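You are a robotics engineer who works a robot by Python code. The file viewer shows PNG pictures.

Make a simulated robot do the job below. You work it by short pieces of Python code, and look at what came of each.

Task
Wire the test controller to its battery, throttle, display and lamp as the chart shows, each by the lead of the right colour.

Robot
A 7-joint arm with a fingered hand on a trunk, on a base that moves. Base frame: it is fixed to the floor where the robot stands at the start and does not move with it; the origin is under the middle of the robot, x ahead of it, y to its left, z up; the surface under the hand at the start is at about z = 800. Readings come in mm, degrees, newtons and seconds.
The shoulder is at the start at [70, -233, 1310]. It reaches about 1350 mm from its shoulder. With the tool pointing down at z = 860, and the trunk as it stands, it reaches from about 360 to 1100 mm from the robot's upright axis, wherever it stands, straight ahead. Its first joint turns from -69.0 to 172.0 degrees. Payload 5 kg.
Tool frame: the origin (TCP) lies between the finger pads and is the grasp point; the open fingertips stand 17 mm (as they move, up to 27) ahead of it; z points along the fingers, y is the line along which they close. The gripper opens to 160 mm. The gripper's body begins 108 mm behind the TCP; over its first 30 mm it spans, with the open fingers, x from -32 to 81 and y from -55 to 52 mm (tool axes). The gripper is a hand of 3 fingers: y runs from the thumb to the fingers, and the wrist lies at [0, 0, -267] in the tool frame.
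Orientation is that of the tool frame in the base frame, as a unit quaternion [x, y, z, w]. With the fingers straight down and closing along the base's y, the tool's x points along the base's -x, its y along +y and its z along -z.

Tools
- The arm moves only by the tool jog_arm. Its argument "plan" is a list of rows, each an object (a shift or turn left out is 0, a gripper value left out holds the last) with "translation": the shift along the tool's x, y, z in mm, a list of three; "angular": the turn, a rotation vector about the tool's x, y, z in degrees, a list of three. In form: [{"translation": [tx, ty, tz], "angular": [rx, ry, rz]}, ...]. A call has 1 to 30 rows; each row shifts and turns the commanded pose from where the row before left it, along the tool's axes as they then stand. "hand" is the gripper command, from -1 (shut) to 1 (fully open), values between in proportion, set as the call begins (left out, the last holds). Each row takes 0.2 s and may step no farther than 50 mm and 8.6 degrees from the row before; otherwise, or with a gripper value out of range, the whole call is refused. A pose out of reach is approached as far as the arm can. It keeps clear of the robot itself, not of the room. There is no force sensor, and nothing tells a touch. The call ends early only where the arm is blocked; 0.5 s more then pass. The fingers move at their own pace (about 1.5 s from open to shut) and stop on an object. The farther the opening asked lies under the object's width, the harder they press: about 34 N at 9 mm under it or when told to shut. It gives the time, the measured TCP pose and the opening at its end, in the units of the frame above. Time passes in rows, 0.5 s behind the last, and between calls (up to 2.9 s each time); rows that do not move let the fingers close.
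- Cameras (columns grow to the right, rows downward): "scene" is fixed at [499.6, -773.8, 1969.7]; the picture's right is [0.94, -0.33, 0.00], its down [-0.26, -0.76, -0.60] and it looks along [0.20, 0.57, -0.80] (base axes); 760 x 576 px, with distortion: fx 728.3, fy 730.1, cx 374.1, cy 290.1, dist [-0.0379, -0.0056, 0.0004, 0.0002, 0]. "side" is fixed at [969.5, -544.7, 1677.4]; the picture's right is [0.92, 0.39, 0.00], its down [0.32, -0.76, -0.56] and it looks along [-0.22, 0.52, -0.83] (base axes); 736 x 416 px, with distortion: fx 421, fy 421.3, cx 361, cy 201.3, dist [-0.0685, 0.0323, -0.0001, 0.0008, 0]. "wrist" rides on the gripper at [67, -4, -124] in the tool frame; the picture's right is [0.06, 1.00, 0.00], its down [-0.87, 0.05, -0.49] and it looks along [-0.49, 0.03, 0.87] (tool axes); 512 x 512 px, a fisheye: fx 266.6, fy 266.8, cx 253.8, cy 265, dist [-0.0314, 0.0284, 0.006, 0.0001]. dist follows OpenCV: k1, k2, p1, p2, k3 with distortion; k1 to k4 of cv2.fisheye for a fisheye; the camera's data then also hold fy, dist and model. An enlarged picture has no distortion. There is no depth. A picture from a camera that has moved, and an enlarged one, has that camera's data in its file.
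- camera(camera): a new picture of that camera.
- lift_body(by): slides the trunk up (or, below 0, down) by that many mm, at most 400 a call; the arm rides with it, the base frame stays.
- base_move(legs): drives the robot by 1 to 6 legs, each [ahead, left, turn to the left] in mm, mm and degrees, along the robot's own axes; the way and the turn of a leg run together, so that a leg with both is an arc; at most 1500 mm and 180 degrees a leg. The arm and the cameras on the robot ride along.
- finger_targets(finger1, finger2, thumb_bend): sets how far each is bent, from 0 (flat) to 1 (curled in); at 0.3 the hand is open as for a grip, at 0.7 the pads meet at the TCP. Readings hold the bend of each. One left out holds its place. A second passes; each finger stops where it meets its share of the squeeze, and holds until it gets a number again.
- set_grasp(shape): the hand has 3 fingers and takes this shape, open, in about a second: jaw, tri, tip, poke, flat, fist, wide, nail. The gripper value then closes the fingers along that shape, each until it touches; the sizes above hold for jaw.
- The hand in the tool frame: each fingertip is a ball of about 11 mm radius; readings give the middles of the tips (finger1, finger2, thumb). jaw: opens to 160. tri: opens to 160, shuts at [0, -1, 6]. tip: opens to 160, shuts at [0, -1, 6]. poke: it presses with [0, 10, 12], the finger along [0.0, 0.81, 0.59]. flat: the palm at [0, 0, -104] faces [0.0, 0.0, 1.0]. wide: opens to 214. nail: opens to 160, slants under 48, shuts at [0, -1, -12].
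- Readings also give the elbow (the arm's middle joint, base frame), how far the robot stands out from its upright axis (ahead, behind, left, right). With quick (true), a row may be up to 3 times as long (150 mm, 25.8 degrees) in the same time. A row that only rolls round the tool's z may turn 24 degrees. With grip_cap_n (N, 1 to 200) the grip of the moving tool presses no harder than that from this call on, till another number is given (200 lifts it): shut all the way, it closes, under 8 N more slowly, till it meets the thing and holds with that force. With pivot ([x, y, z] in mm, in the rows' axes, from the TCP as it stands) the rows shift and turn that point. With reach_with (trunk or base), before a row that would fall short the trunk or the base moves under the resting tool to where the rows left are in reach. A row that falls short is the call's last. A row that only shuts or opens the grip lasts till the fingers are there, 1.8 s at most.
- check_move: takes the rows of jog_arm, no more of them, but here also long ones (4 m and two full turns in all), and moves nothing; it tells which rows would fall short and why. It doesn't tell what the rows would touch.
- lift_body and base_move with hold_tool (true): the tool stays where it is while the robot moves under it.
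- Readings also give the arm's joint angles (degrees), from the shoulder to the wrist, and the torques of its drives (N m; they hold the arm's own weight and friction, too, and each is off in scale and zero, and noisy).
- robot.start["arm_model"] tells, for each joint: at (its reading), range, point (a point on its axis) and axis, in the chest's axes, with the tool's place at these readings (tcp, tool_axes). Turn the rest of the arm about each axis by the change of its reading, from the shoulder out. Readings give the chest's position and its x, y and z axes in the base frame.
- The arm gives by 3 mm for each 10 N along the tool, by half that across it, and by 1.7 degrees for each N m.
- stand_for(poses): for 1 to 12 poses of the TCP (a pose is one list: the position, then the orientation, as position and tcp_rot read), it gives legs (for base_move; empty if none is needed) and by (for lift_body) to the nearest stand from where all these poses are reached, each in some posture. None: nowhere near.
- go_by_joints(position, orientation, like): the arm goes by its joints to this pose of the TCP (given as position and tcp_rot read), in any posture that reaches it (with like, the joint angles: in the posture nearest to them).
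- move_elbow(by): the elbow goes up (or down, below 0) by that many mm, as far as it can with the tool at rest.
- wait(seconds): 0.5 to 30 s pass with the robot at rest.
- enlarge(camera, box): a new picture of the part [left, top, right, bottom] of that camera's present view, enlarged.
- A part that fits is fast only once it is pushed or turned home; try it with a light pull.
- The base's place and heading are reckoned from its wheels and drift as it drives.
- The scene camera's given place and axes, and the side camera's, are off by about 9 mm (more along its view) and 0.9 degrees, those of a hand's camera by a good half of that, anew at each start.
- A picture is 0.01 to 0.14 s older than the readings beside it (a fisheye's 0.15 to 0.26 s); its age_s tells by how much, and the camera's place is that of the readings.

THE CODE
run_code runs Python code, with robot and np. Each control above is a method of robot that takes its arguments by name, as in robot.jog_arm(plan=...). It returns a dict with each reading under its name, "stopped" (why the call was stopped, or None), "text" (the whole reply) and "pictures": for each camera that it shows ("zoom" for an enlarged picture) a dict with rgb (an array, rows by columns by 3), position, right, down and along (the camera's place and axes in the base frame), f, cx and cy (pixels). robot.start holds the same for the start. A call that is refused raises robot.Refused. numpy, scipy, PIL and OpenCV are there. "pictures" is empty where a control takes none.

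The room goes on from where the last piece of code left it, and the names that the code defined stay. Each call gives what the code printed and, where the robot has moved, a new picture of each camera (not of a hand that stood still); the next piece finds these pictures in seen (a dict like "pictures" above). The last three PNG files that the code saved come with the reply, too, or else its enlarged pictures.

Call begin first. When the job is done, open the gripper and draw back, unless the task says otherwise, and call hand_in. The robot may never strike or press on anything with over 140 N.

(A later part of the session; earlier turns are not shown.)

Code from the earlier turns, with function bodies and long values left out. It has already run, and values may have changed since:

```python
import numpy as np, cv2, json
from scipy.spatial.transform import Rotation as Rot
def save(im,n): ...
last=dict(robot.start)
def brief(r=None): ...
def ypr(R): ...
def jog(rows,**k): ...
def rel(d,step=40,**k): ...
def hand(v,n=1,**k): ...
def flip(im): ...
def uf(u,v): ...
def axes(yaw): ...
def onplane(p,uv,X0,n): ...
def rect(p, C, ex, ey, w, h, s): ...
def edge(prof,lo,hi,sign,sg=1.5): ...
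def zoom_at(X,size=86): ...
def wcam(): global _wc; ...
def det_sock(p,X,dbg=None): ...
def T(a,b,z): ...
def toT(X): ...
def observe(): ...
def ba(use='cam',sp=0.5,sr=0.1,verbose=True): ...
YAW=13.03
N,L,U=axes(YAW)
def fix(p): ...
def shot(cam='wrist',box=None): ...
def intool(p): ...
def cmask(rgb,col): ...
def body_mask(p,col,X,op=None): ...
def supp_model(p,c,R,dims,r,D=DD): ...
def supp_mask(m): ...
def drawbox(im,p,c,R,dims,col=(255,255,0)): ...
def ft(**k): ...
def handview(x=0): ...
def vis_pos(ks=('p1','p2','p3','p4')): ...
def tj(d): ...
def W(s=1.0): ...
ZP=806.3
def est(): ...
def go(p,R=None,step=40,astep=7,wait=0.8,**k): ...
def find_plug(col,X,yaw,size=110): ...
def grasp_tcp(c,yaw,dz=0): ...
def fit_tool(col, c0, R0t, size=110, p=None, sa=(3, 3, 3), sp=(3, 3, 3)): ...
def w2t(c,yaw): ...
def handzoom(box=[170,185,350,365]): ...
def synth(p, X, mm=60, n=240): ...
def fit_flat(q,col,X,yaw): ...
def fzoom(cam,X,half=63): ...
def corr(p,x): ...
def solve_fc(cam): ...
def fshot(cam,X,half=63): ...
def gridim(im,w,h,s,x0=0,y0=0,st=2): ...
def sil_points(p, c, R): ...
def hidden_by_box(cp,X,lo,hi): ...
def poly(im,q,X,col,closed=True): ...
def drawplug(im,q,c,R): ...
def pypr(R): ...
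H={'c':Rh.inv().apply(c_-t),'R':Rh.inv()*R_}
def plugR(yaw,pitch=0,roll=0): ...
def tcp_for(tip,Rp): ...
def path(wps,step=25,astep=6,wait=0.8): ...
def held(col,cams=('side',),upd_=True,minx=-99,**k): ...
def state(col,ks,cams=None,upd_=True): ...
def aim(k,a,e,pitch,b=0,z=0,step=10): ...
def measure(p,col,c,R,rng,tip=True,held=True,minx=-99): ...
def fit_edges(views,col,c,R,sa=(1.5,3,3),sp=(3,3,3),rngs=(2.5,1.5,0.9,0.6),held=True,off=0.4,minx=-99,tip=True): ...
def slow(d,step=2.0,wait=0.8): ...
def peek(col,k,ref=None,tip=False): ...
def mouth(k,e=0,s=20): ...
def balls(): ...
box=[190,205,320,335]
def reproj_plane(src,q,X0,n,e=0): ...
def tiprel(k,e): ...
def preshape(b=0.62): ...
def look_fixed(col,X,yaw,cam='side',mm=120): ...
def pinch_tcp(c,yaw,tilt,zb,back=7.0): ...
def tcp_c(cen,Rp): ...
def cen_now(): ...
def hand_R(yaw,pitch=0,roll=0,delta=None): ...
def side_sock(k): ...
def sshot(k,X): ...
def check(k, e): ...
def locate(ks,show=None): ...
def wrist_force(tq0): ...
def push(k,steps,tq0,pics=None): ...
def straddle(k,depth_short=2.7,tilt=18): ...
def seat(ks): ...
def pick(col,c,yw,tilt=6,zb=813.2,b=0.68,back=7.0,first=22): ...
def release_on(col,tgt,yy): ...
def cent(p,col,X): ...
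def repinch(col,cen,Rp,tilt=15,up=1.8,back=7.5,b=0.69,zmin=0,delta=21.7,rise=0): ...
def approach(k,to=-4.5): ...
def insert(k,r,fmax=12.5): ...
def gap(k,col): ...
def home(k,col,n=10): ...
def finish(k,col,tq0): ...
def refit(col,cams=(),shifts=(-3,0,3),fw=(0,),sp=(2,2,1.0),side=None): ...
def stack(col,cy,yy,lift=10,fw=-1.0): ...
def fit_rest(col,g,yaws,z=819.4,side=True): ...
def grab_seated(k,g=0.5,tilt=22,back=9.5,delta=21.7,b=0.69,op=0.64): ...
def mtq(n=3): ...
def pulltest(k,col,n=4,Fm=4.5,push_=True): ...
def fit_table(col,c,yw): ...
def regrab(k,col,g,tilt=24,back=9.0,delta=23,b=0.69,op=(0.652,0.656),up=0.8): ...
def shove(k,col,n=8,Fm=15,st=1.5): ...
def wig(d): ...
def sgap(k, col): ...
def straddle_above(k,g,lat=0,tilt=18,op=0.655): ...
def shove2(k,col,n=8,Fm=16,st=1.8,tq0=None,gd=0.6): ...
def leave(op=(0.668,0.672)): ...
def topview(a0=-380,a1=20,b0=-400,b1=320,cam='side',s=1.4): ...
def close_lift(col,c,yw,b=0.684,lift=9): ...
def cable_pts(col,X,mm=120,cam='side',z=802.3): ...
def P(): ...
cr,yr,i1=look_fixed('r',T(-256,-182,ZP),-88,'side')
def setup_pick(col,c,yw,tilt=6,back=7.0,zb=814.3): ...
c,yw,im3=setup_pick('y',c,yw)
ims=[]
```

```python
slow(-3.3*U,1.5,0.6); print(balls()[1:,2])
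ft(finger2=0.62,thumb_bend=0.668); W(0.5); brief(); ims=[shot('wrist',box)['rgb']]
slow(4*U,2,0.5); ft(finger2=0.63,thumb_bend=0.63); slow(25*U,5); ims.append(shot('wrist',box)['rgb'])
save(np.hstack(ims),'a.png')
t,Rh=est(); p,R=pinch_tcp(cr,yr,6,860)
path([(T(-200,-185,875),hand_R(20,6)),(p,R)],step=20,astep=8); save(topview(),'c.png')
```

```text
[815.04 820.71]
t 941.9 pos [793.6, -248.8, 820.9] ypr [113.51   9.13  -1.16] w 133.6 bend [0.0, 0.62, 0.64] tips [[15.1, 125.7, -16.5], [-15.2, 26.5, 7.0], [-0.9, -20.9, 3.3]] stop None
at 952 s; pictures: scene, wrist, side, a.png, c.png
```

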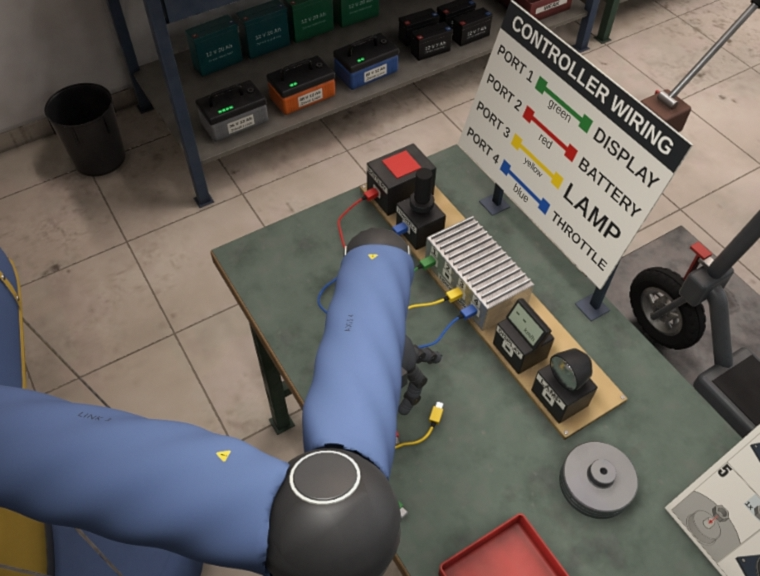

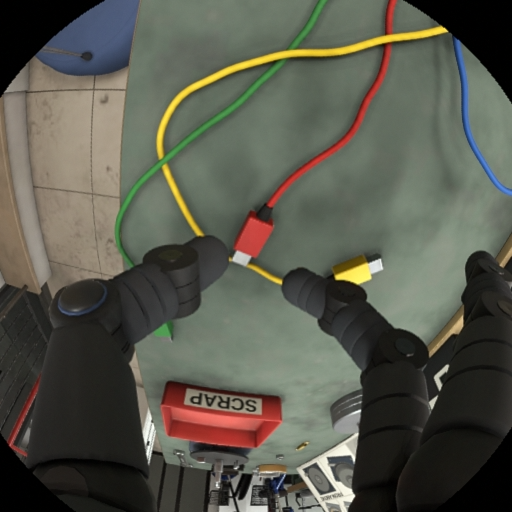

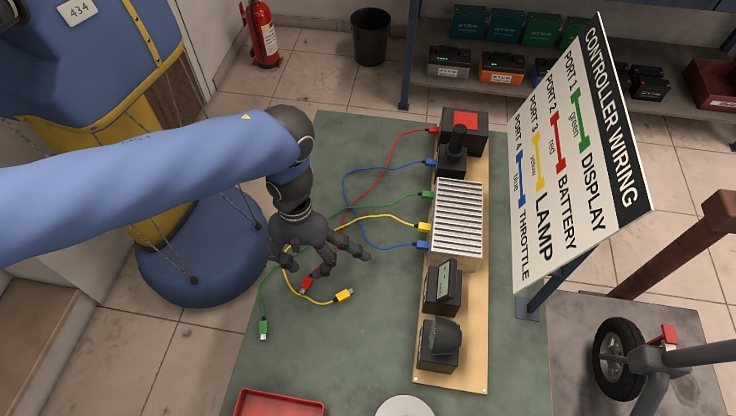

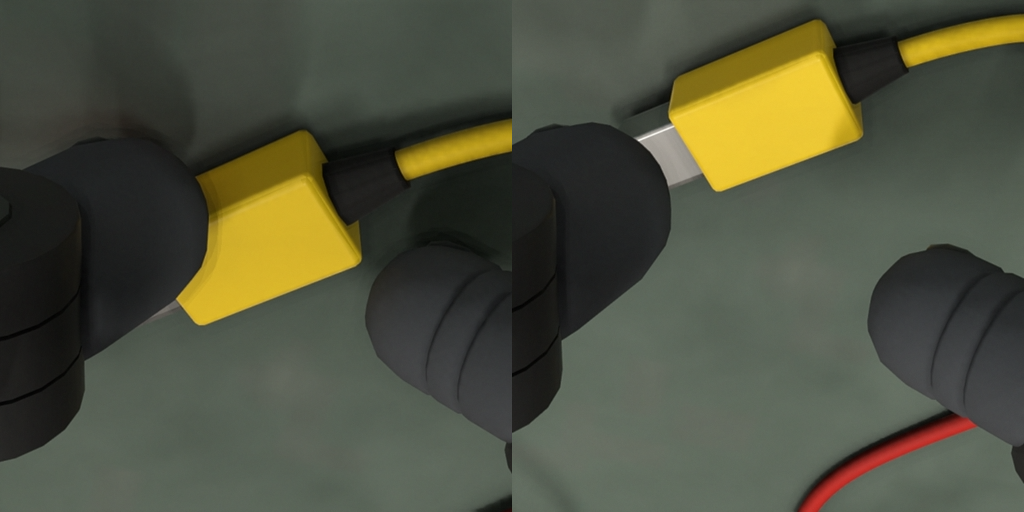

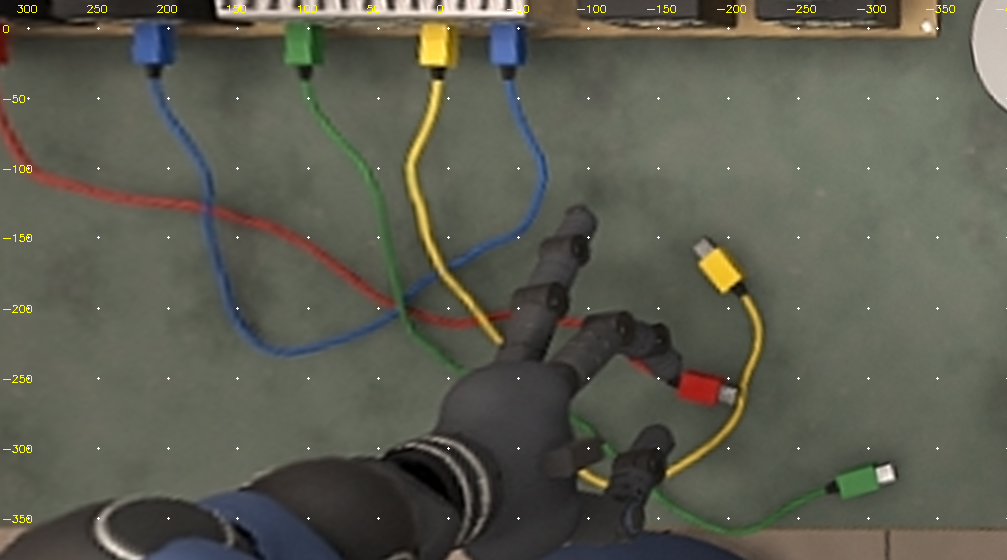

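```python
cyr,yyr,i2=look_fixed('y',T(-172,-193,ZP),YAW+38,'side')
c,yw,im=find_plug('r',cr,yr); c,yw,im2=fit_table('r',c,yw)
def setup_pick(col,c,yw,tilt=6,back=7.0,zb=814.6):
    p,R=pinch_tcp(c,yw,tilt,828,back); go(p,R,step=8)
    c,yw,im=fit_table(col,c,yw); ft(finger2=0.648,thumb_bend=0.648)
    p,R=pinch_tcp(c,yw,tilt,818.5,back); go(p,R,step=4)
    c,yw,im=fit_table(col,c,yw); ft(finger2=0.664,thumb_bend=0.668)
    p,R=pinch_tcp(c,yw,tilt,zb,back); slow(p-est()[0],1.2)
    print('balls',plugR(yw).inv().apply(balls()[1:]-c).round(1).tolist(),balls()[1:,2],last['joint torques'],last['bend'])
    return c,yw,im
c,yw,im3=setup_pick('r',c,yw)
save(np.hstack([im2,im3,shot('wrist',box)['rgb']]),'a.png'); save(i2,'b.png'); print(last['joint angles'])
```

```text
side T [-171.41 -197.98  806.3 ] yaw 52.24610497255799 res 0.34487234466858463
plug r [ 709.26 -246.71  806.3 ] T [-254.18 -183.18  806.3 ] yaw -89.9 res 0.36
edges [-254.16 -183.06  806.21] [-89.43  -0.12  -0.05] res 0.20
edges [-254.19 -182.    806.36] [-89.35   0.11  -0.06] res 0.31
edges [-254.24 -182.78  806.51] [-89.81   0.39  -0.03] res 0.32
balls [[-7.4, 18.9, 9.9], [-6.0, -21.9, 9.3]] [816.21 815.59] [52.94, -7.53, 13.57, -2.88, -0.05, -0.02, 0.01] [0.0, 0.66, 0.66]
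[97.8, 37.7, -117.1, 109.7, -71.7, -5.7, 137.3]
at 961 s; pictures: scene, wrist, side, a.png, b.png
```

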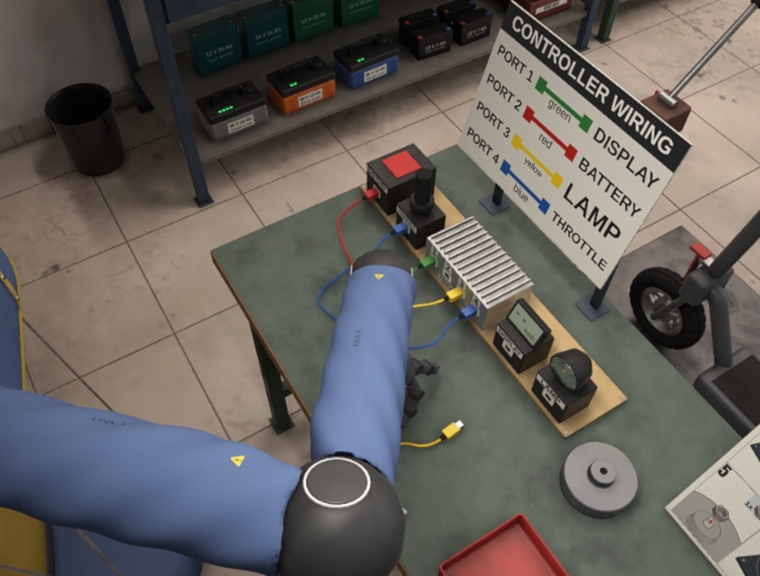

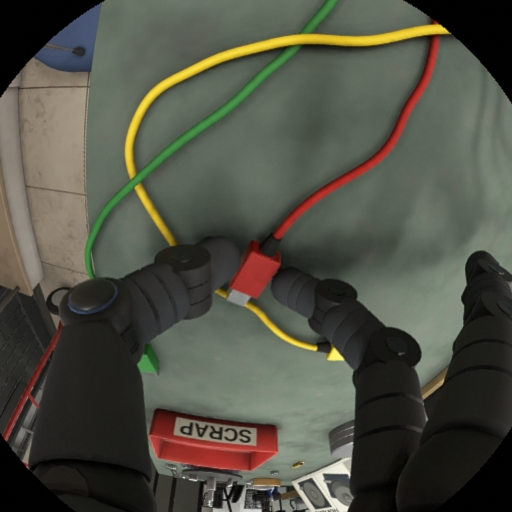

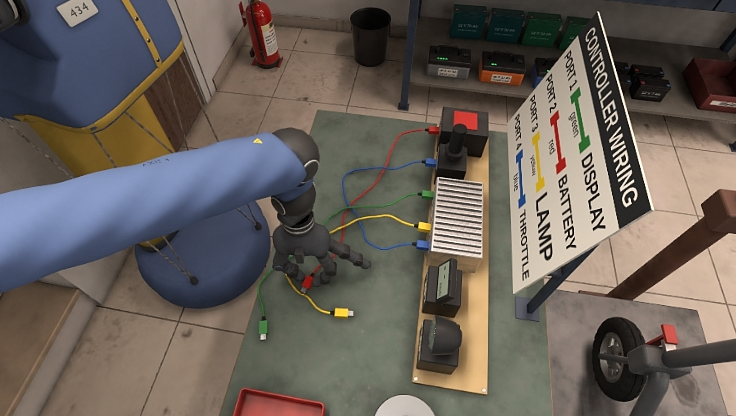

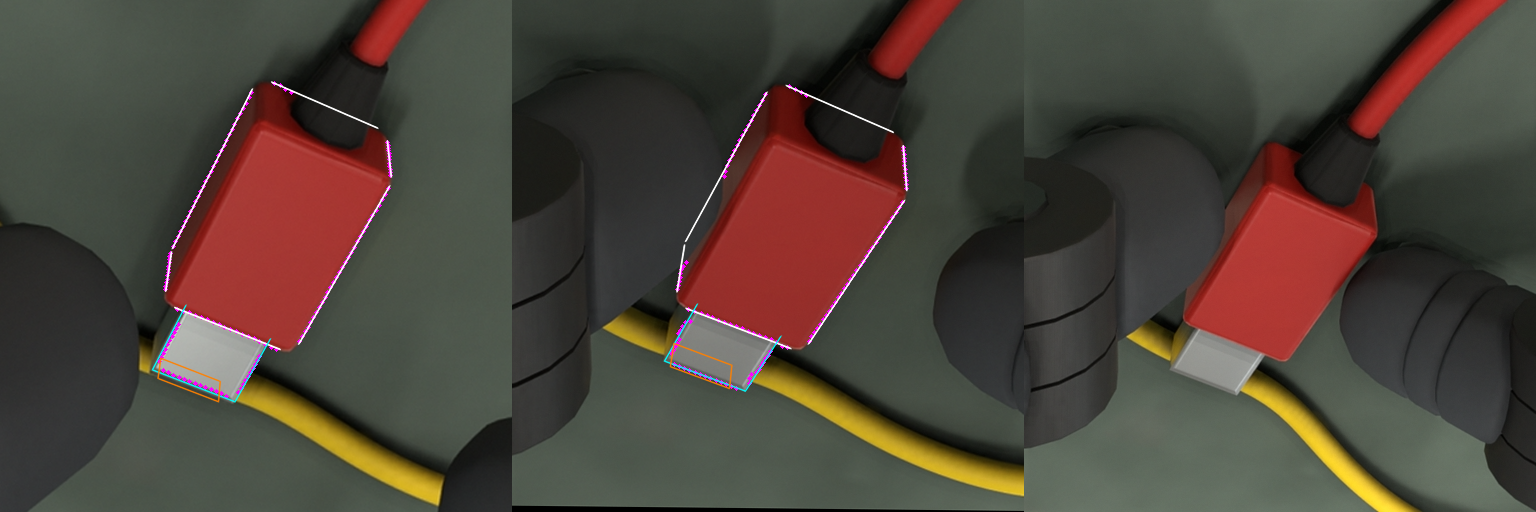

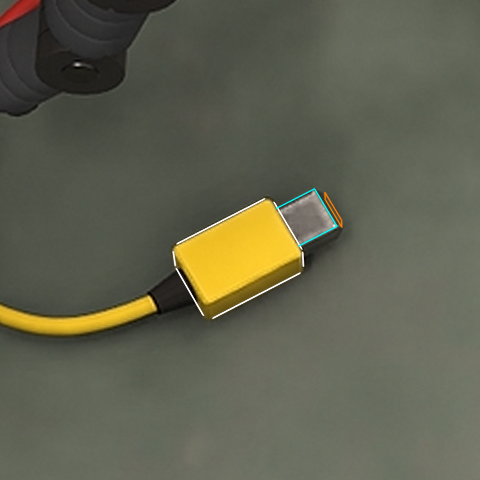

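```python
cyr,yyr,i2=look_fixed('y',T(-168,-243,ZP),YAW-10,'side'); save(i2,'b.png'); save(topview(),'c.png'); W(1.0); cyr,yyr,i2=look_fixed('y',cyr,yyr,'side')
```

```text
side T [-167.16 -237.81  806.3 ] yaw 18.320272763357707 res 0.4043351123443652
side T [-167.36 -238.28  806.3 ] yaw 17.927142036085392 res 0.3672162001836194
at 962 s; pictures: scene, wrist, side, b.png, c.png
```

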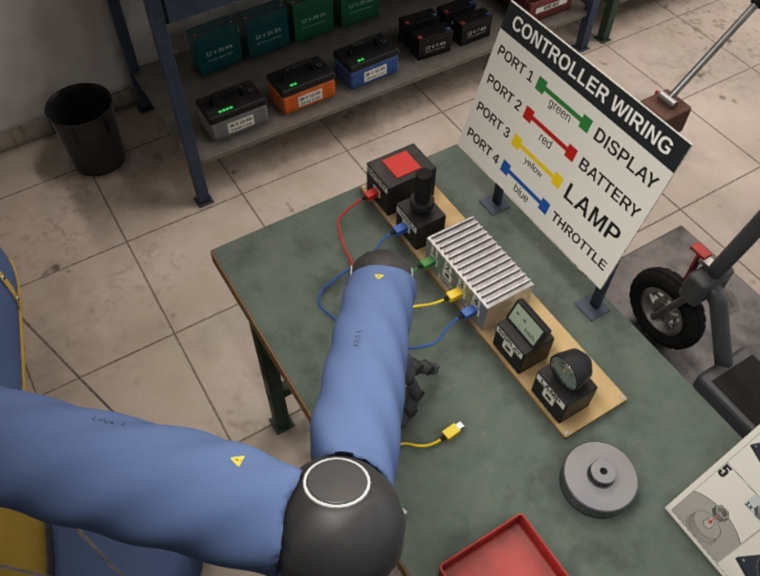

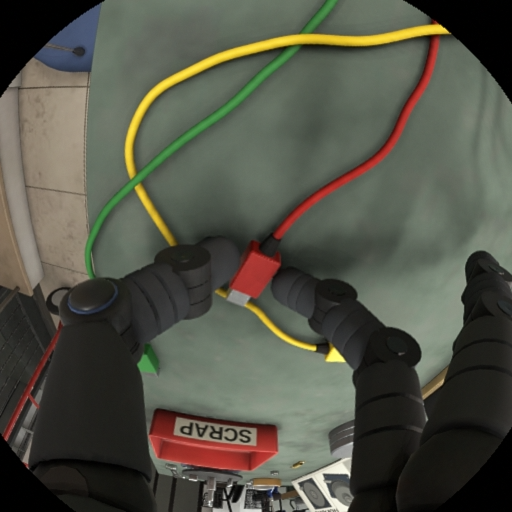

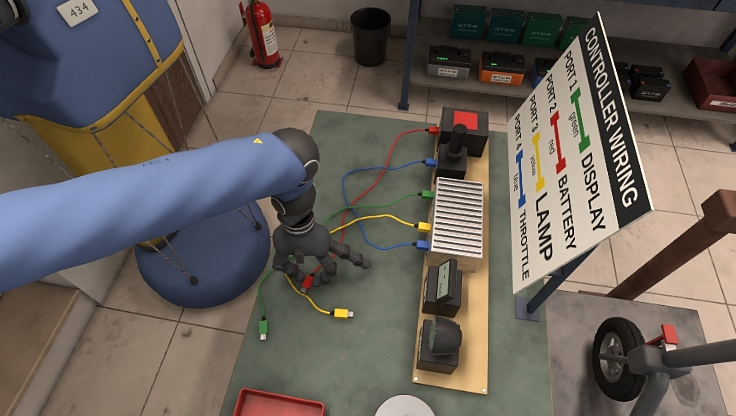

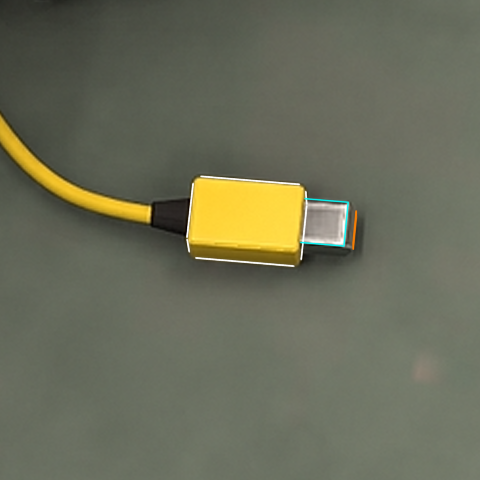

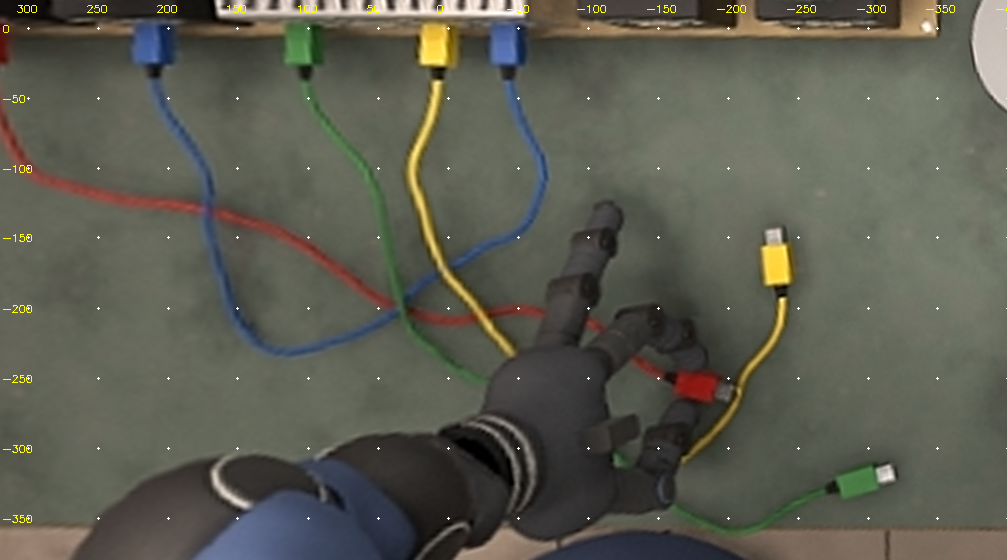

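```python
def lower_pts():
    pts=[]
    for x in np.arange(-14,14.1,1):
        for y in np.arange(-9,9.1,1): pts.append((x,y,12.8-(0.6 if abs(x)>13.5 or abs(y)>8.5 else 0)))
    for x in np.arange(14,26.1,1):
        for y in np.arange(-6,6.1,1): pts.append((x,y,10.3))
    for x in np.arange(-60,-14,1):
        r=2.5 if x<-24 else 2.8+(x+24)*0.14
        for a in np.radians([-70,-35,0,35,70]): pts.append((x,r*np.sin(a),6.4+r*np.cos(a)))
    return np.array(pts)
LP=lower_pts()
def best_place(mis,m=3.0):
    ca,sa_=np.cos(np.radians(mis)),np.sin(np.radians(mis)); out=[]
    for px in np.arange(-14+m,14-m+.1,1):
        for py in np.arange(-9+m,9-m+.1,1):
            d=LP[:,:2]-[px,py]; u=d[:,0]*ca+d[:,1]*sa_; v=np.abs(-d[:,0]*sa_+d[:,1]*ca)
            h=121-u**2-(v-17.5)**2; z1=np.max(np.where(h>0,LP[:,2]+np.sqrt(np.maximum(h,0)),0))
            z2=np.max(np.where((v>19)&(v<26)&(u>-2)&(u<8),LP[:,2]+14.3,0))
            out.append((max(z1,z2)-19.3,px,py))
    out.sort(); return out[0],[o for o in out if o[1]==0 and o[2]==0][0]
for mis in [0,20,30,40,50,60,70,80,90,110,130,140,150,160,180]: print(mis,np.round(best_place(mis),1).tolist())
```

```text
0 [[-0.1, -11.0, 0.0], [-0.1, 0.0, 0.0]]
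20 [[1.0, -11.0, 0.0], [1.0, 0.0, 0.0]]
30 [[1.3, -11.0, -1.0], [2.0, 0.0, 0.0]]
40 [[0.2, -11.0, -6.0], [3.1, 0.0, 0.0]]
50 [[0.2, -11.0, -6.0], [4.0, 0.0, 0.0]]
60 [[2.3, 11.0, 6.0], [5.3, 0.0, 0.0]]
70 [[3.7, 9.0, 6.0], [5.3, 0.0, 0.0]]
80 [[5.3, -4.0, -6.0], [5.3, 0.0, 0.0]]
90 [[5.3, -5.0, -6.0], [5.3, 0.0, 0.0]]
110 [[3.9, -11.0, 6.0], [5.3, 0.0, 0.0]]
130 [[1.9, 7.0, -4.0], [4.0, 0.0, 0.0]]
140 [[0.2, -11.0, 4.0], [3.1, 0.0, 0.0]]
150 [[1.3, -11.0, 1.0], [2.0, 0.0, 0.0]]
160 [[1.0, -11.0, 0.0], [1.0, 0.0, 0.0]]
180 [[-0.1, -11.0, 0.0], [-0.1, 0.0, 0.0]]
at 962 s; pictures: none, as the robot has not moved
```

```python
ft(finger2=0.682,thumb_bend=0.682); W(0.5); brief(); ims=[shot('wrist',box)['rgb']]
slow(28*L+16*N+0.5*U,2.5); brief(); ims.append(shot('wrist',box)['rgb'])
ft(finger2=0.655,thumb_bend=0.655); W(0.5); ims.append(shot('wrist',box)['rgb'])
slow(8*U,3,0.5); slow(35*U,8)
save(np.hstack(ims),'a.png'); save(topview(),'c.png')
```

```text
t 963.5 pos [705.5, -230.8, 820.4] ypr [-66.79   6.13  -0.35] w 129.3 bend [0.0, 0.67, 0.67] tips [[15.1, 125.7, -16.5], [-14.5, 15.6, 6.9], [-0.2, -16.6, 4.4]] stop None
t 967.2 pos [715.3, -200.4, 821.8] ypr [-66.85   6.14  -0.35] w 129.8 bend [0.0, 0.68, 0.67] tips [[15.1, 125.7, -16.5], [-14.5, 15.6, 6.9], [-0.2, -16.6, 4.4]] stop None
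at 972 s; pictures: scene, wrist, side, a.png, c.png
```

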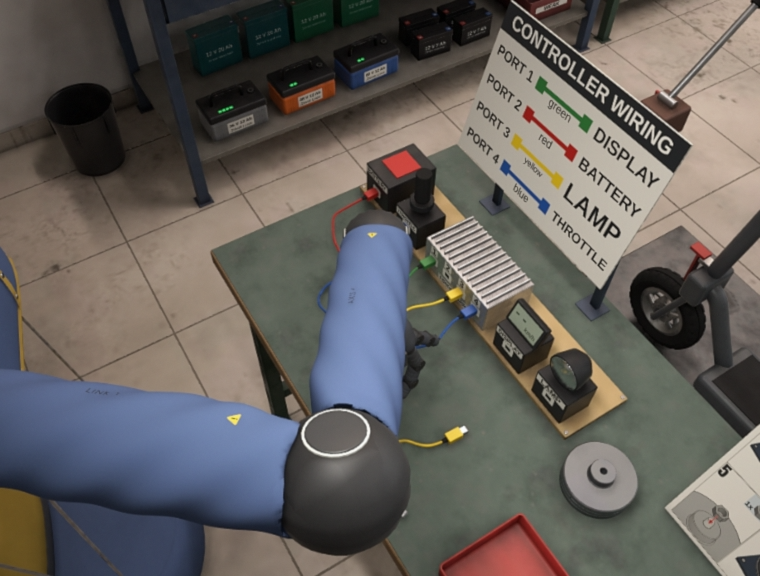

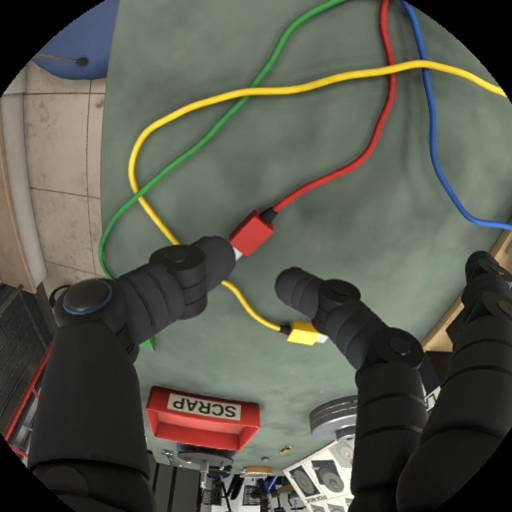

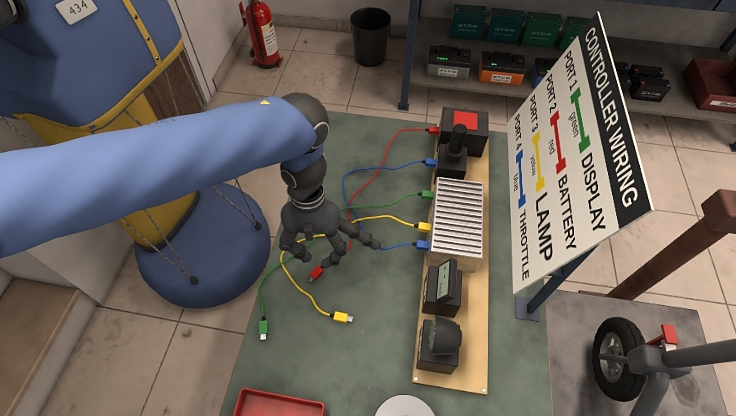

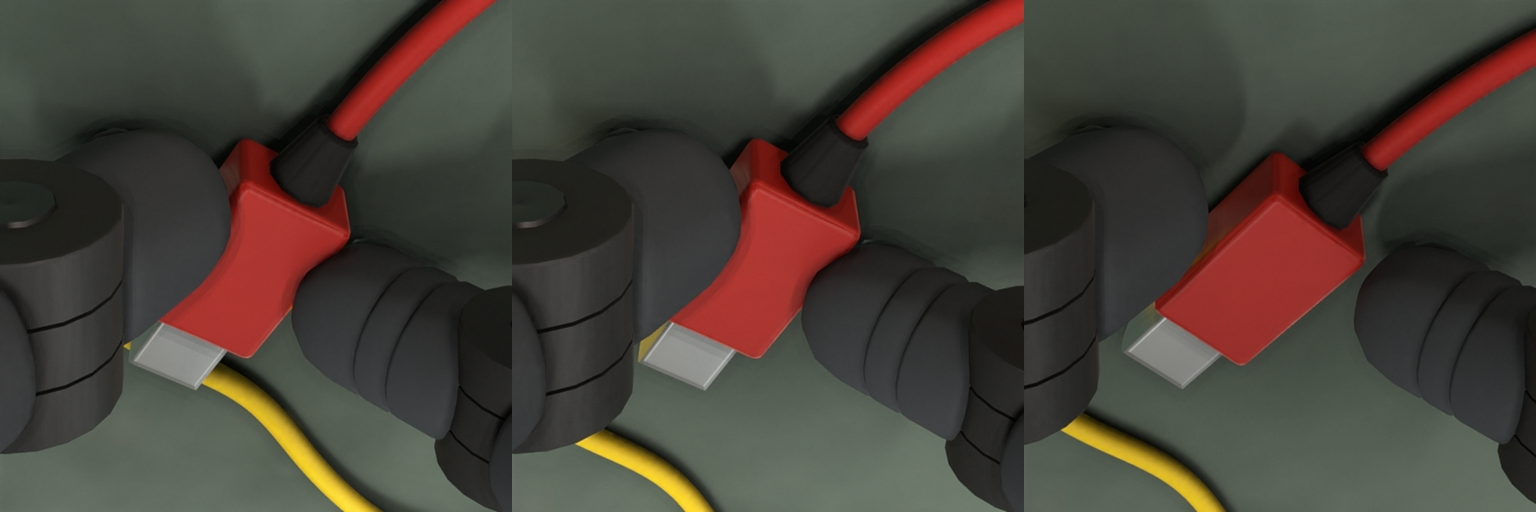

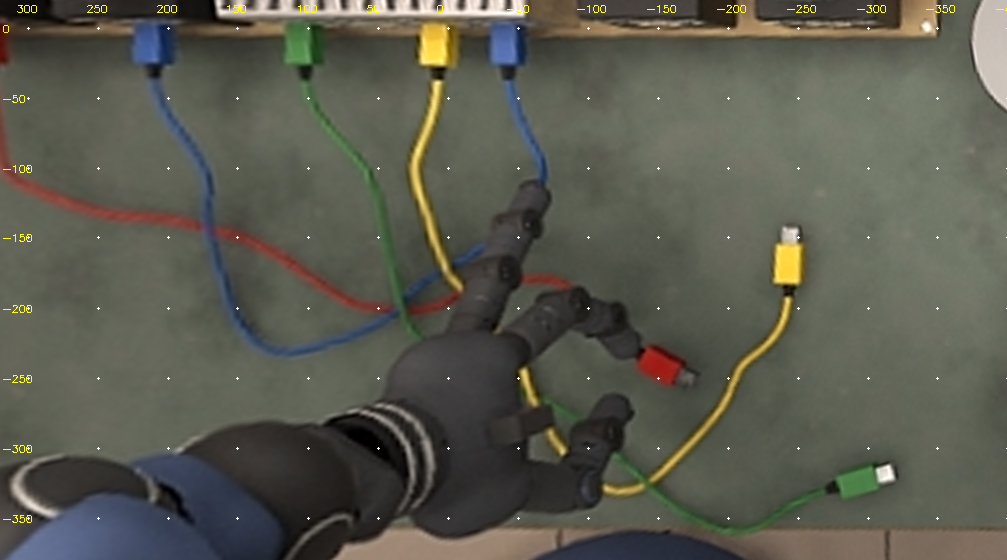

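```python
cyr,yyr,i2=look_fixed('y',T(-167,-245,ZP),YAW,'side')
p,R=pinch_tcp(cyr,yyr,6,850); path([(T(-200,-205,872),hand_R(-40,6)),(p,R)],step=20,astep=8)
c,yw,im=find_plug('y',cyr,yyr); c,yw,im2=fit_table('y',c,yw)
c,yw,im3=setup_pick('y',c,yw,zb=815.0)
ft(finger2=0.682,thumb_bend=0.682); W(0.5); brief(); ims=[shot('wrist',box)['rgb']]
c1,R1=w2t(c,yw); H.update(c=c1,R=R1)
slow(1.5*U,1,0.5)
p,R=tcp_c(T(-177,-190,cen_now()[2]),plugR(YAW+48)); go(p,R,step=3,astep=2.5); brief(); ims.append(shot('wrist',box)['rgb'])
save(np.hstack(ims),'a.png'); save(topview(),'c.png')
```

```text
side T [-166.81 -245.98  806.3 ] yaw 10.221598393752286 res 0.35984972968498835
plug y [ 809.32 -286.72  806.3 ] T [-165.71 -244.72  806.3 ] yaw 10.4 res 1.79
edges [-165.72 -244.86  806.31] [ 9.85  0.04 -0.21] res 0.37
edges [-166.03 -243.92  806.42] [ 9.8   0.14 -0.07] res 0.25
edges [-166.34 -244.93  806.34] [ 9.75 -0.   -0.  ] res 0.33
balls [[-7.7, 20.5, 10.1], [-6.9, -21.5, 9.3]] [816.44 815.56] [54.67, -10.98, 14.32, -4.14, 0.85, -0.01, -0.12] [0.0, 0.66, 0.65]
t 985.2 pos [794.0, -293.4, 820.8] ypr [32.37  6.23 -0.74] w 129.9 bend [0.0, 0.68, 0.67] tips [[15.1, 125.7, -16.5], [-15.1, 15.0, 5.8], [0.1, -16.9, 5.8]] stop None
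t 991.6 pos [780.8, -250.6, 821.2] ypr [83.36  5.86 -0.31] w 129.8 bend [0.0, 0.68, 0.67] tips [[15.1, 125.7, -16.5], [-15.1, 15.0, 5.8], [0.7, -16.6, 4.6]] stop None
at 992 s; pictures: scene, wrist, side, a.png, c.png
```

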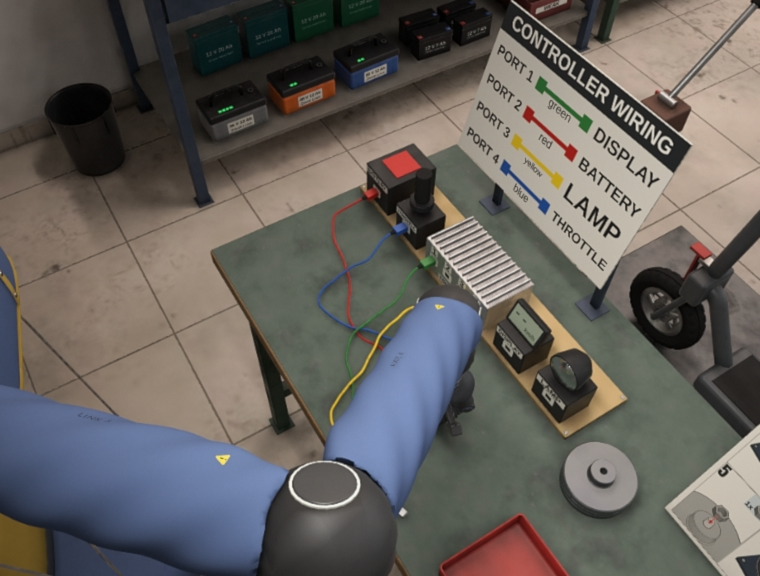

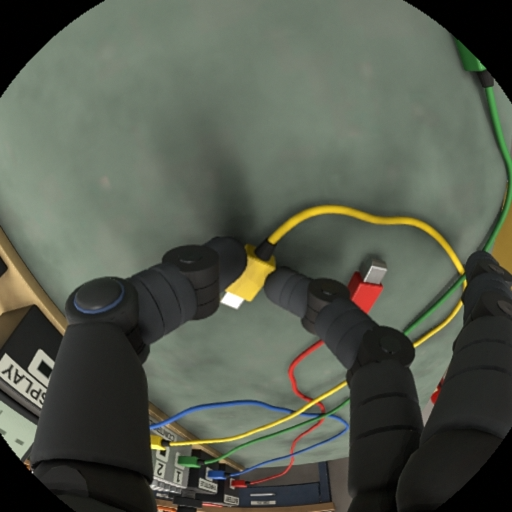

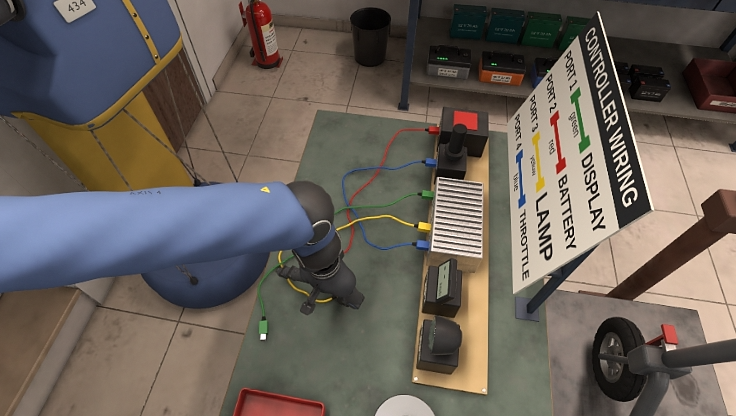

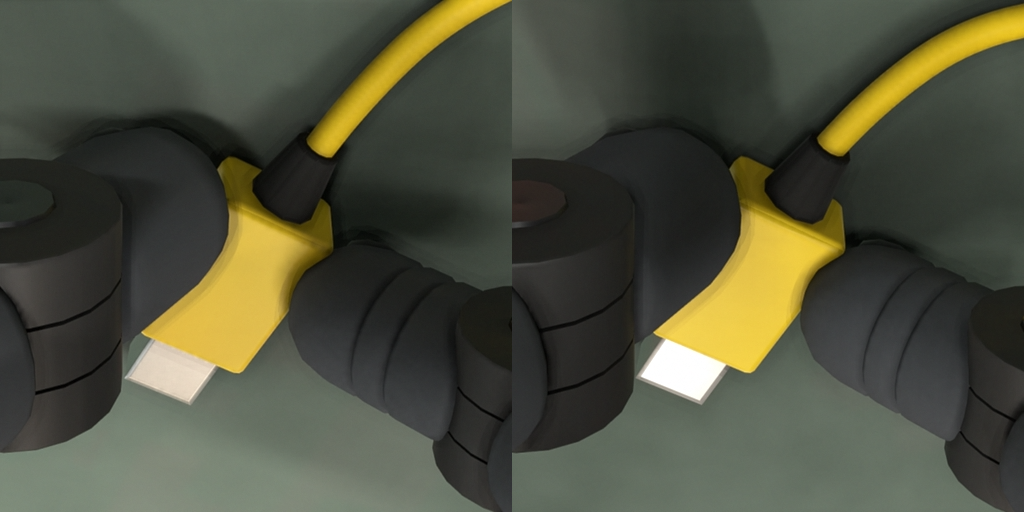

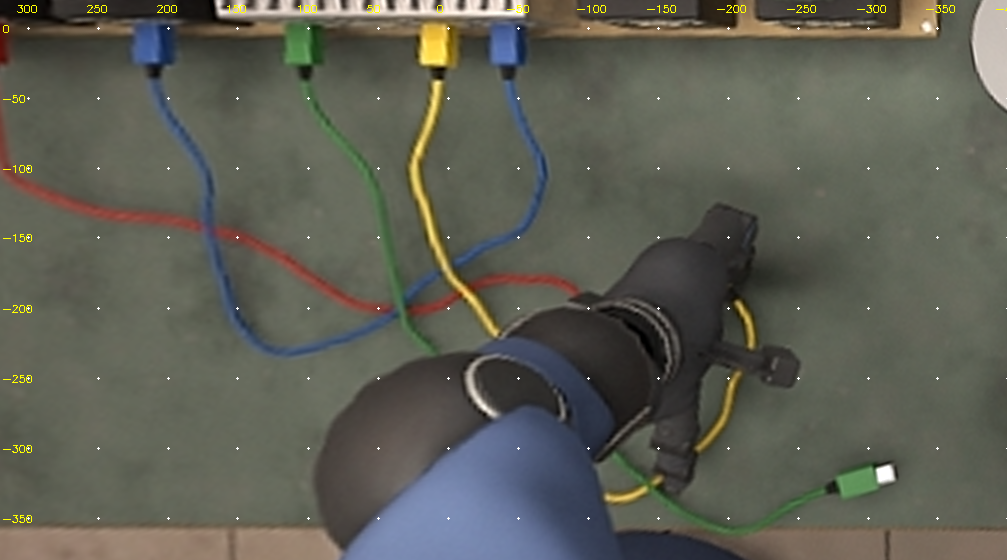

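```python
slow(-0.8*U,1,0.5); ft(finger2=0.66,thumb_bend=0.662); W(0.5); slow(8*U,3,0.5); ft(finger2=0.63,thumb_bend=0.63); slow(30*U,8,0.5)
cr=T(-238,-153,ZP); yr=YAW-118
p,R=pinch_tcp(cr,yr,6,855)
path([(T(-205,-175,875),hand_R(-20,6)),(p,R)],step=20,astep=8); print(last['joint angles'])
cyr,yyr,i2=look_fixed('y',T(-172,-195,ZP),YAW+35,'side')
c,yw,im=find_plug('r',cr,yr); c,yw,im2=fit_table('r',c,yw)
save(np.hstack([i2,cv2.resize(im2,(480,480))]),'a.png'); save(topview(),'c.png')
```

```text
[100.5, 33.6, -117.1, 107.8, -73.1, -0.7, 154.5]
side T [-169.25 -196.95  806.3 ] yaw 37.609414920386996 res 0.28546835927764774
plug r [ 718.18 -216.03  806.3 ] T [-238.57 -155.29  806.3 ] yaw -104.7 res 0.95
edges [-238.53 -155.16  806.36] [-104.18    0.06   -0.12] res 0.22
at 1004 s; pictures: scene, wrist, side, a.png, c.png
```

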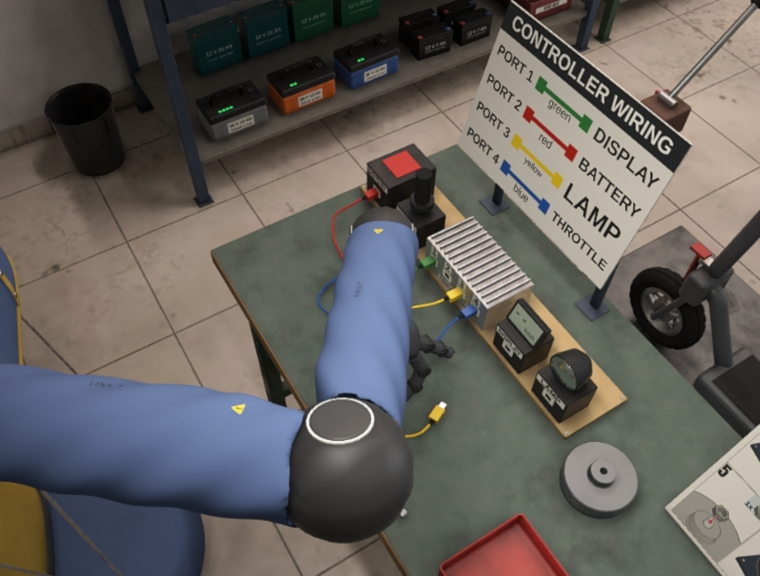

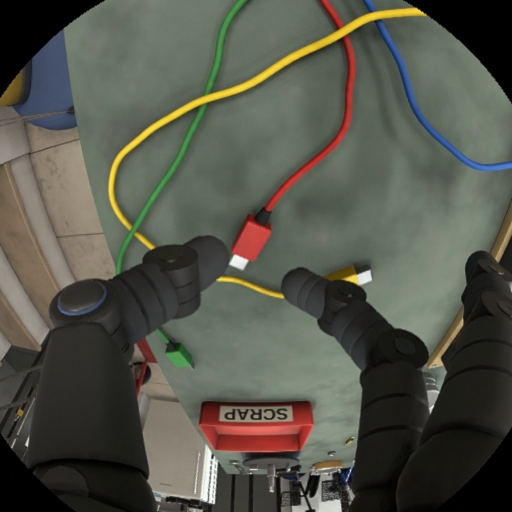

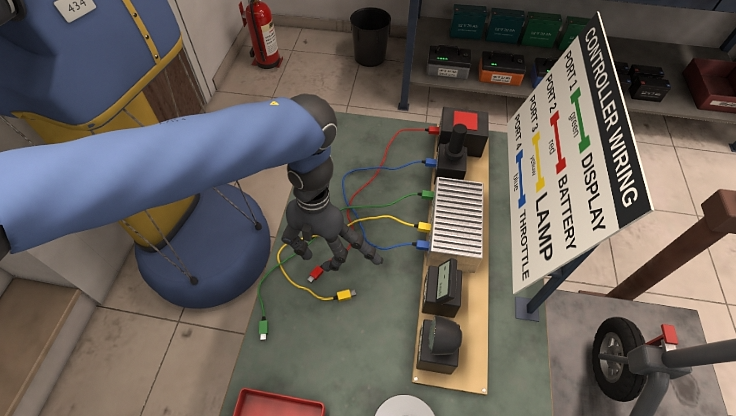

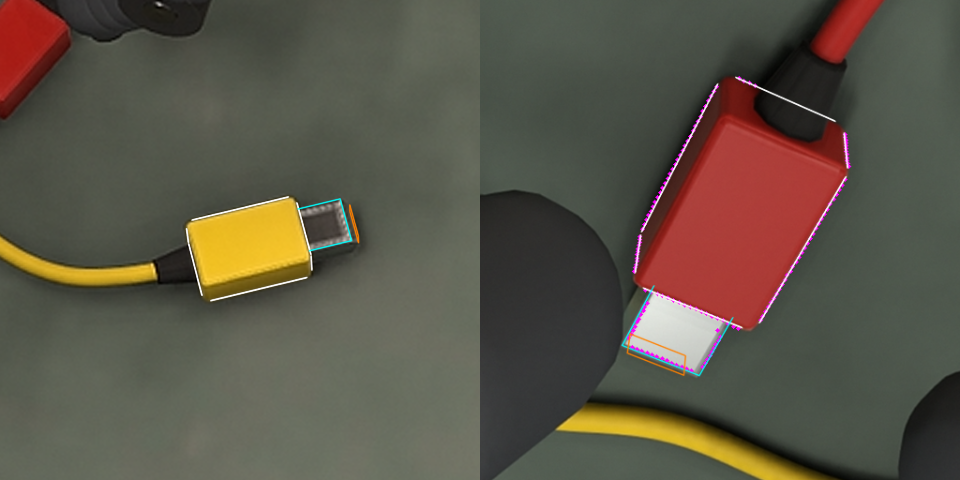

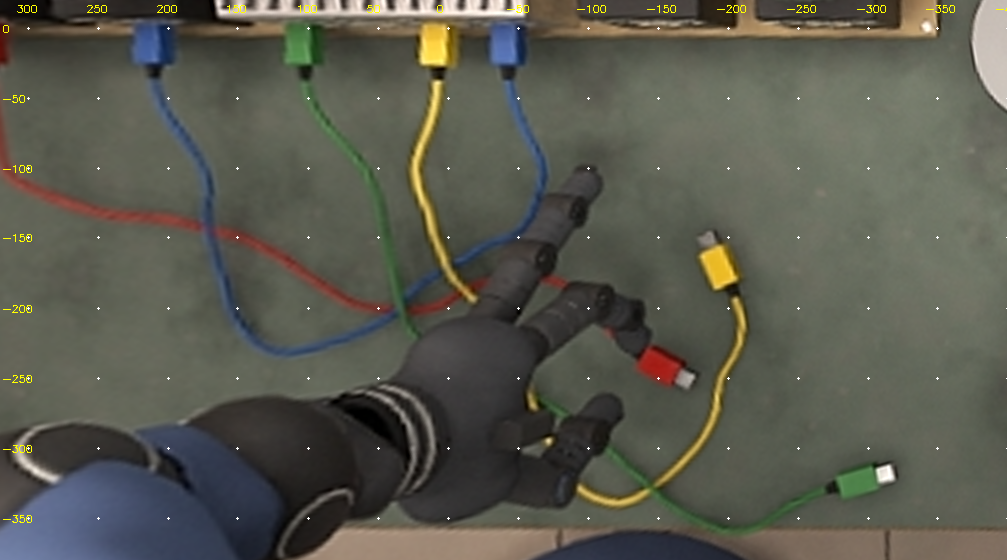

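```python
c,yw,im3=setup_pick('r',c,yw,zb=814.1)
if balls()[1:,2].mean()>815.5: slow(-0.8*U,1,0.6); print(balls()[1:,2])
ft(finger2=0.684,thumb_bend=0.684); W(0.5); brief(); ims=[shot('wrist',box)['rgb']]; print(balls()[1:,2])
c1,R1=w2t(c,yw); tips=np.array(last['fingertips']); c1[1]=(tips[1,1]+tips[2,1])/2-2.0; H.update(c=c1,R=R1*Rot.from_euler('z',-3,degrees=True))
slow(10*U,2); brief(); ims.append(shot('wrist',box)['rgb'])
c2,R2,im=refit('r',('side',))
cyr,yyr,i2=look_fixed('y',cyr,yyr,'side')
save(np.hstack(ims),'a.png'); save(im,'b.png')
```

```text
edges [-239.07 -155.42  806.36] [-104.15    0.     -0.01] res 0.30
edges [-238.45 -154.86  806.18] [-104.55   -0.41    0.06] res 0.26
balls [[-6.6, 19.9, 8.7], [-6.2, -21.5, 8.1]] [814.96 814.36] [54.34, -6.89, 12.62, -2.43, 0.23, -0.08, -0.38] [0.0, 0.66, 0.67]
t 1013.2 pos [717.8, -201.3, 818.9] ypr [-81.53   6.15  -0.46] w 130.7 bend [0.0, 0.68, 0.68] tips [[15.1, 125.7, -16.5], [-14.8, 14.1, 6.5], [0.2, -17.1, 6.1]] stop None
[814.7  813.76]
t 1015.2 pos [717.7, -202.1, 829.5] ypr [-81.36   6.14  -0.46] w 131.3 bend [0.0, 0.68, 0.68] tips [[15.1, 125.7, -16.5], [-14.8, 14.1, 6.5], [-0.1, -17.7, 5.7]] stop None
held: cen [-239.67 -155.51  817.16] ypr [-108.97    2.      6.63] in tool [-13.4   -2.63  14.45] n 46 res 0.55
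side T [-169.25 -196.92  806.3 ] yaw 37.69709652801446 res 0.3915070875509252
at 1015 s; pictures: scene, wrist, side, a.png, b.png
```

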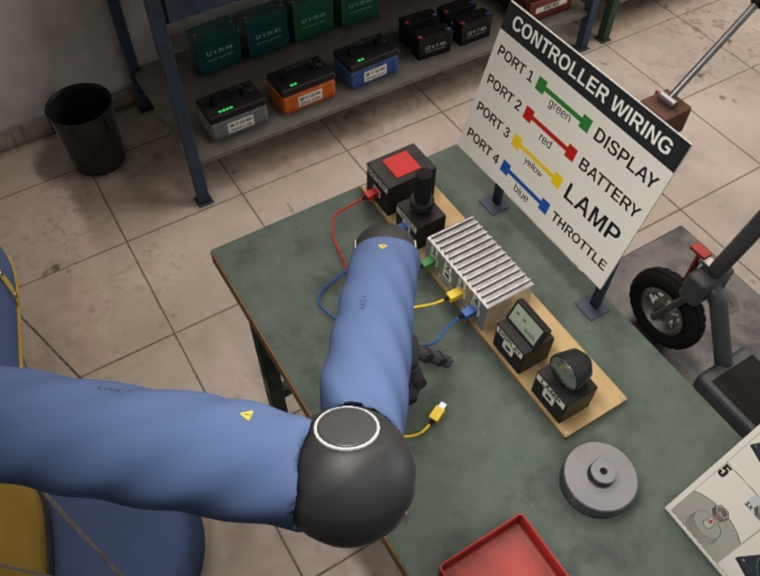

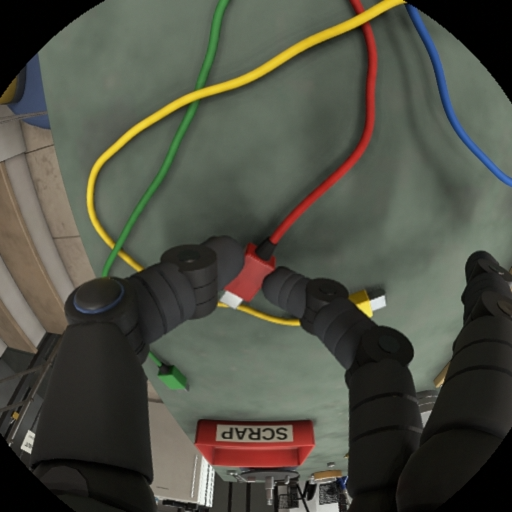

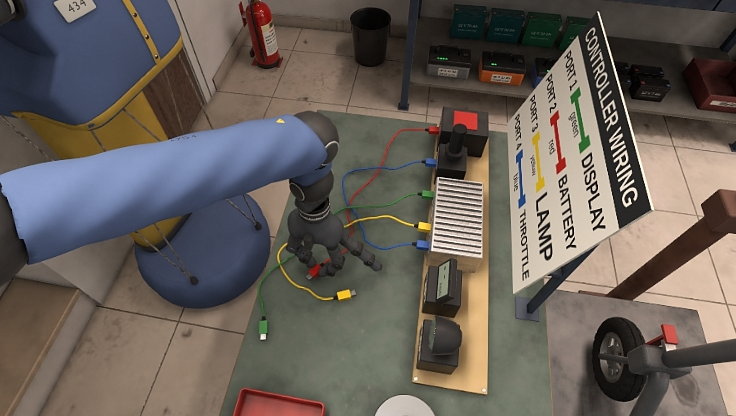

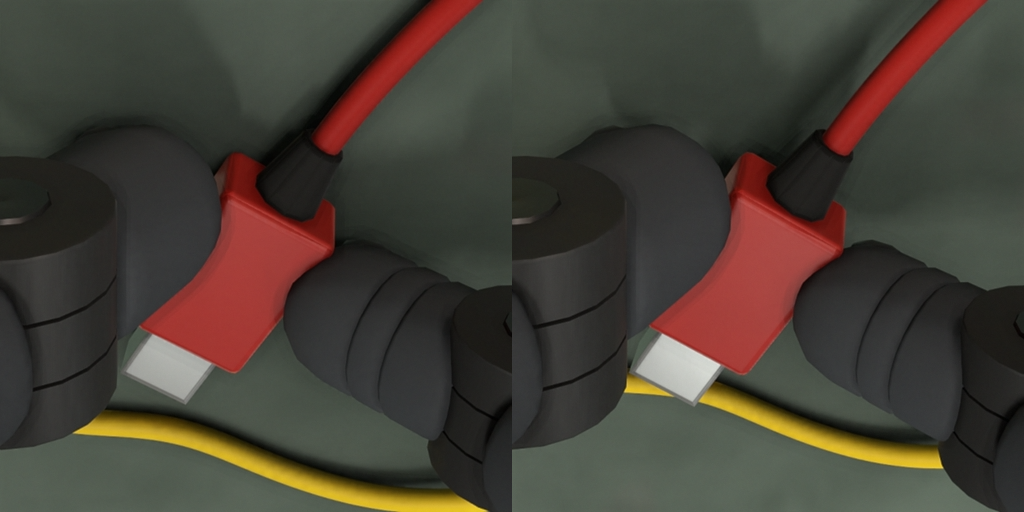

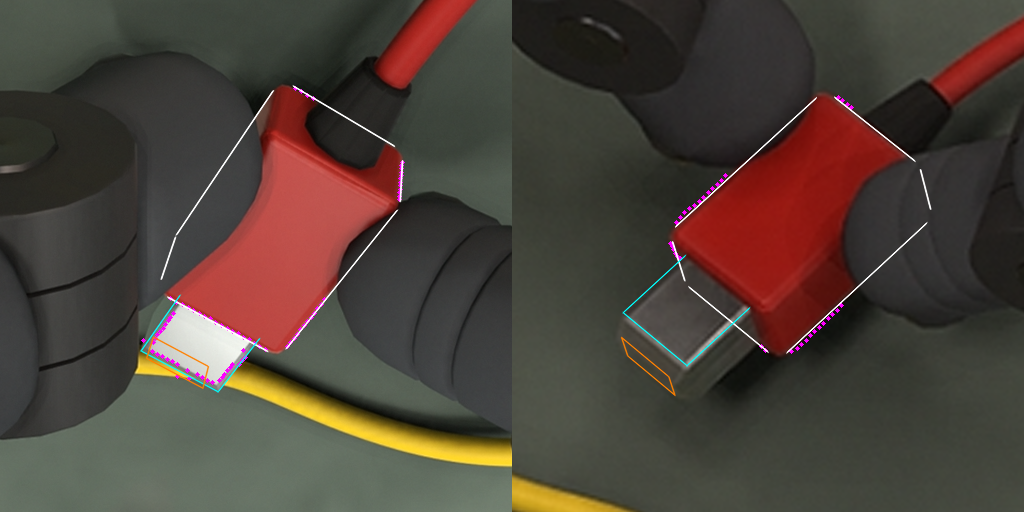

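```python
def over(col,cl,yaw,zc=828,tilt=14,step=3.5,via=None):
    # hand level in roll, tilted back; pinch point over the lower plug's middle
    t,Rh=est(); dl=ypr(Rh)[0]-pypr(Rh*H['R'])[0]
    R=hand_R(yaw,tilt,0,dl); pm=np.array(last['fingertips'])[1:].mean(0)
    off=R.apply(pm-H['c']); tg=np.r_[cl[:2],zc+off[2]]
    if via is not None: path([(via-R.apply(pm),R)],step=step,astep=2,wait=0.5)
    go(tg-R.apply(pm),R,step=step,astep=2)
    c2,R2,im=refit(col,('side',),shifts=(0,)); print('pinch vs lower',(balls()[1:].mean(0)-cl).round(1),'f1',toT(balls()[0]).round(0),last['joint angles'])
    return c2,R2,im
slow(10*U,2.5,0.5)
c2,R2,im=over('r',cyr,-111)
q=synth(fshot('side',cyr),cyr+[0,0,8],100,640); drawplug(q['rgb'],q,cyr,plugR(yyr)); drawplug(q['rgb'],q,c2,R2)
z=zoom_at(cyr+[0,0,10],130); drawplug(z['rgb'],z,cyr,plugR(yyr))
save(im,'a.png'); save(q['rgb'],'b.png'); save(z['rgb'],'c.png')
```

```text
held: cen [-171.11 -204.85  824.84] ypr [-110.47   10.04    6.23] in tool [-13.79  -2.63  15.2 ] n 46 res 0.38
pinch vs lower [ 0.6  0.2 25.8] f1 [ -38. -185.  837.] [100.6, 25.3, -123.9, 91.0, -74.7, 6.2, 146.4]
at 1023 s; pictures: scene, wrist, side, a.png, b.png, c.png
```

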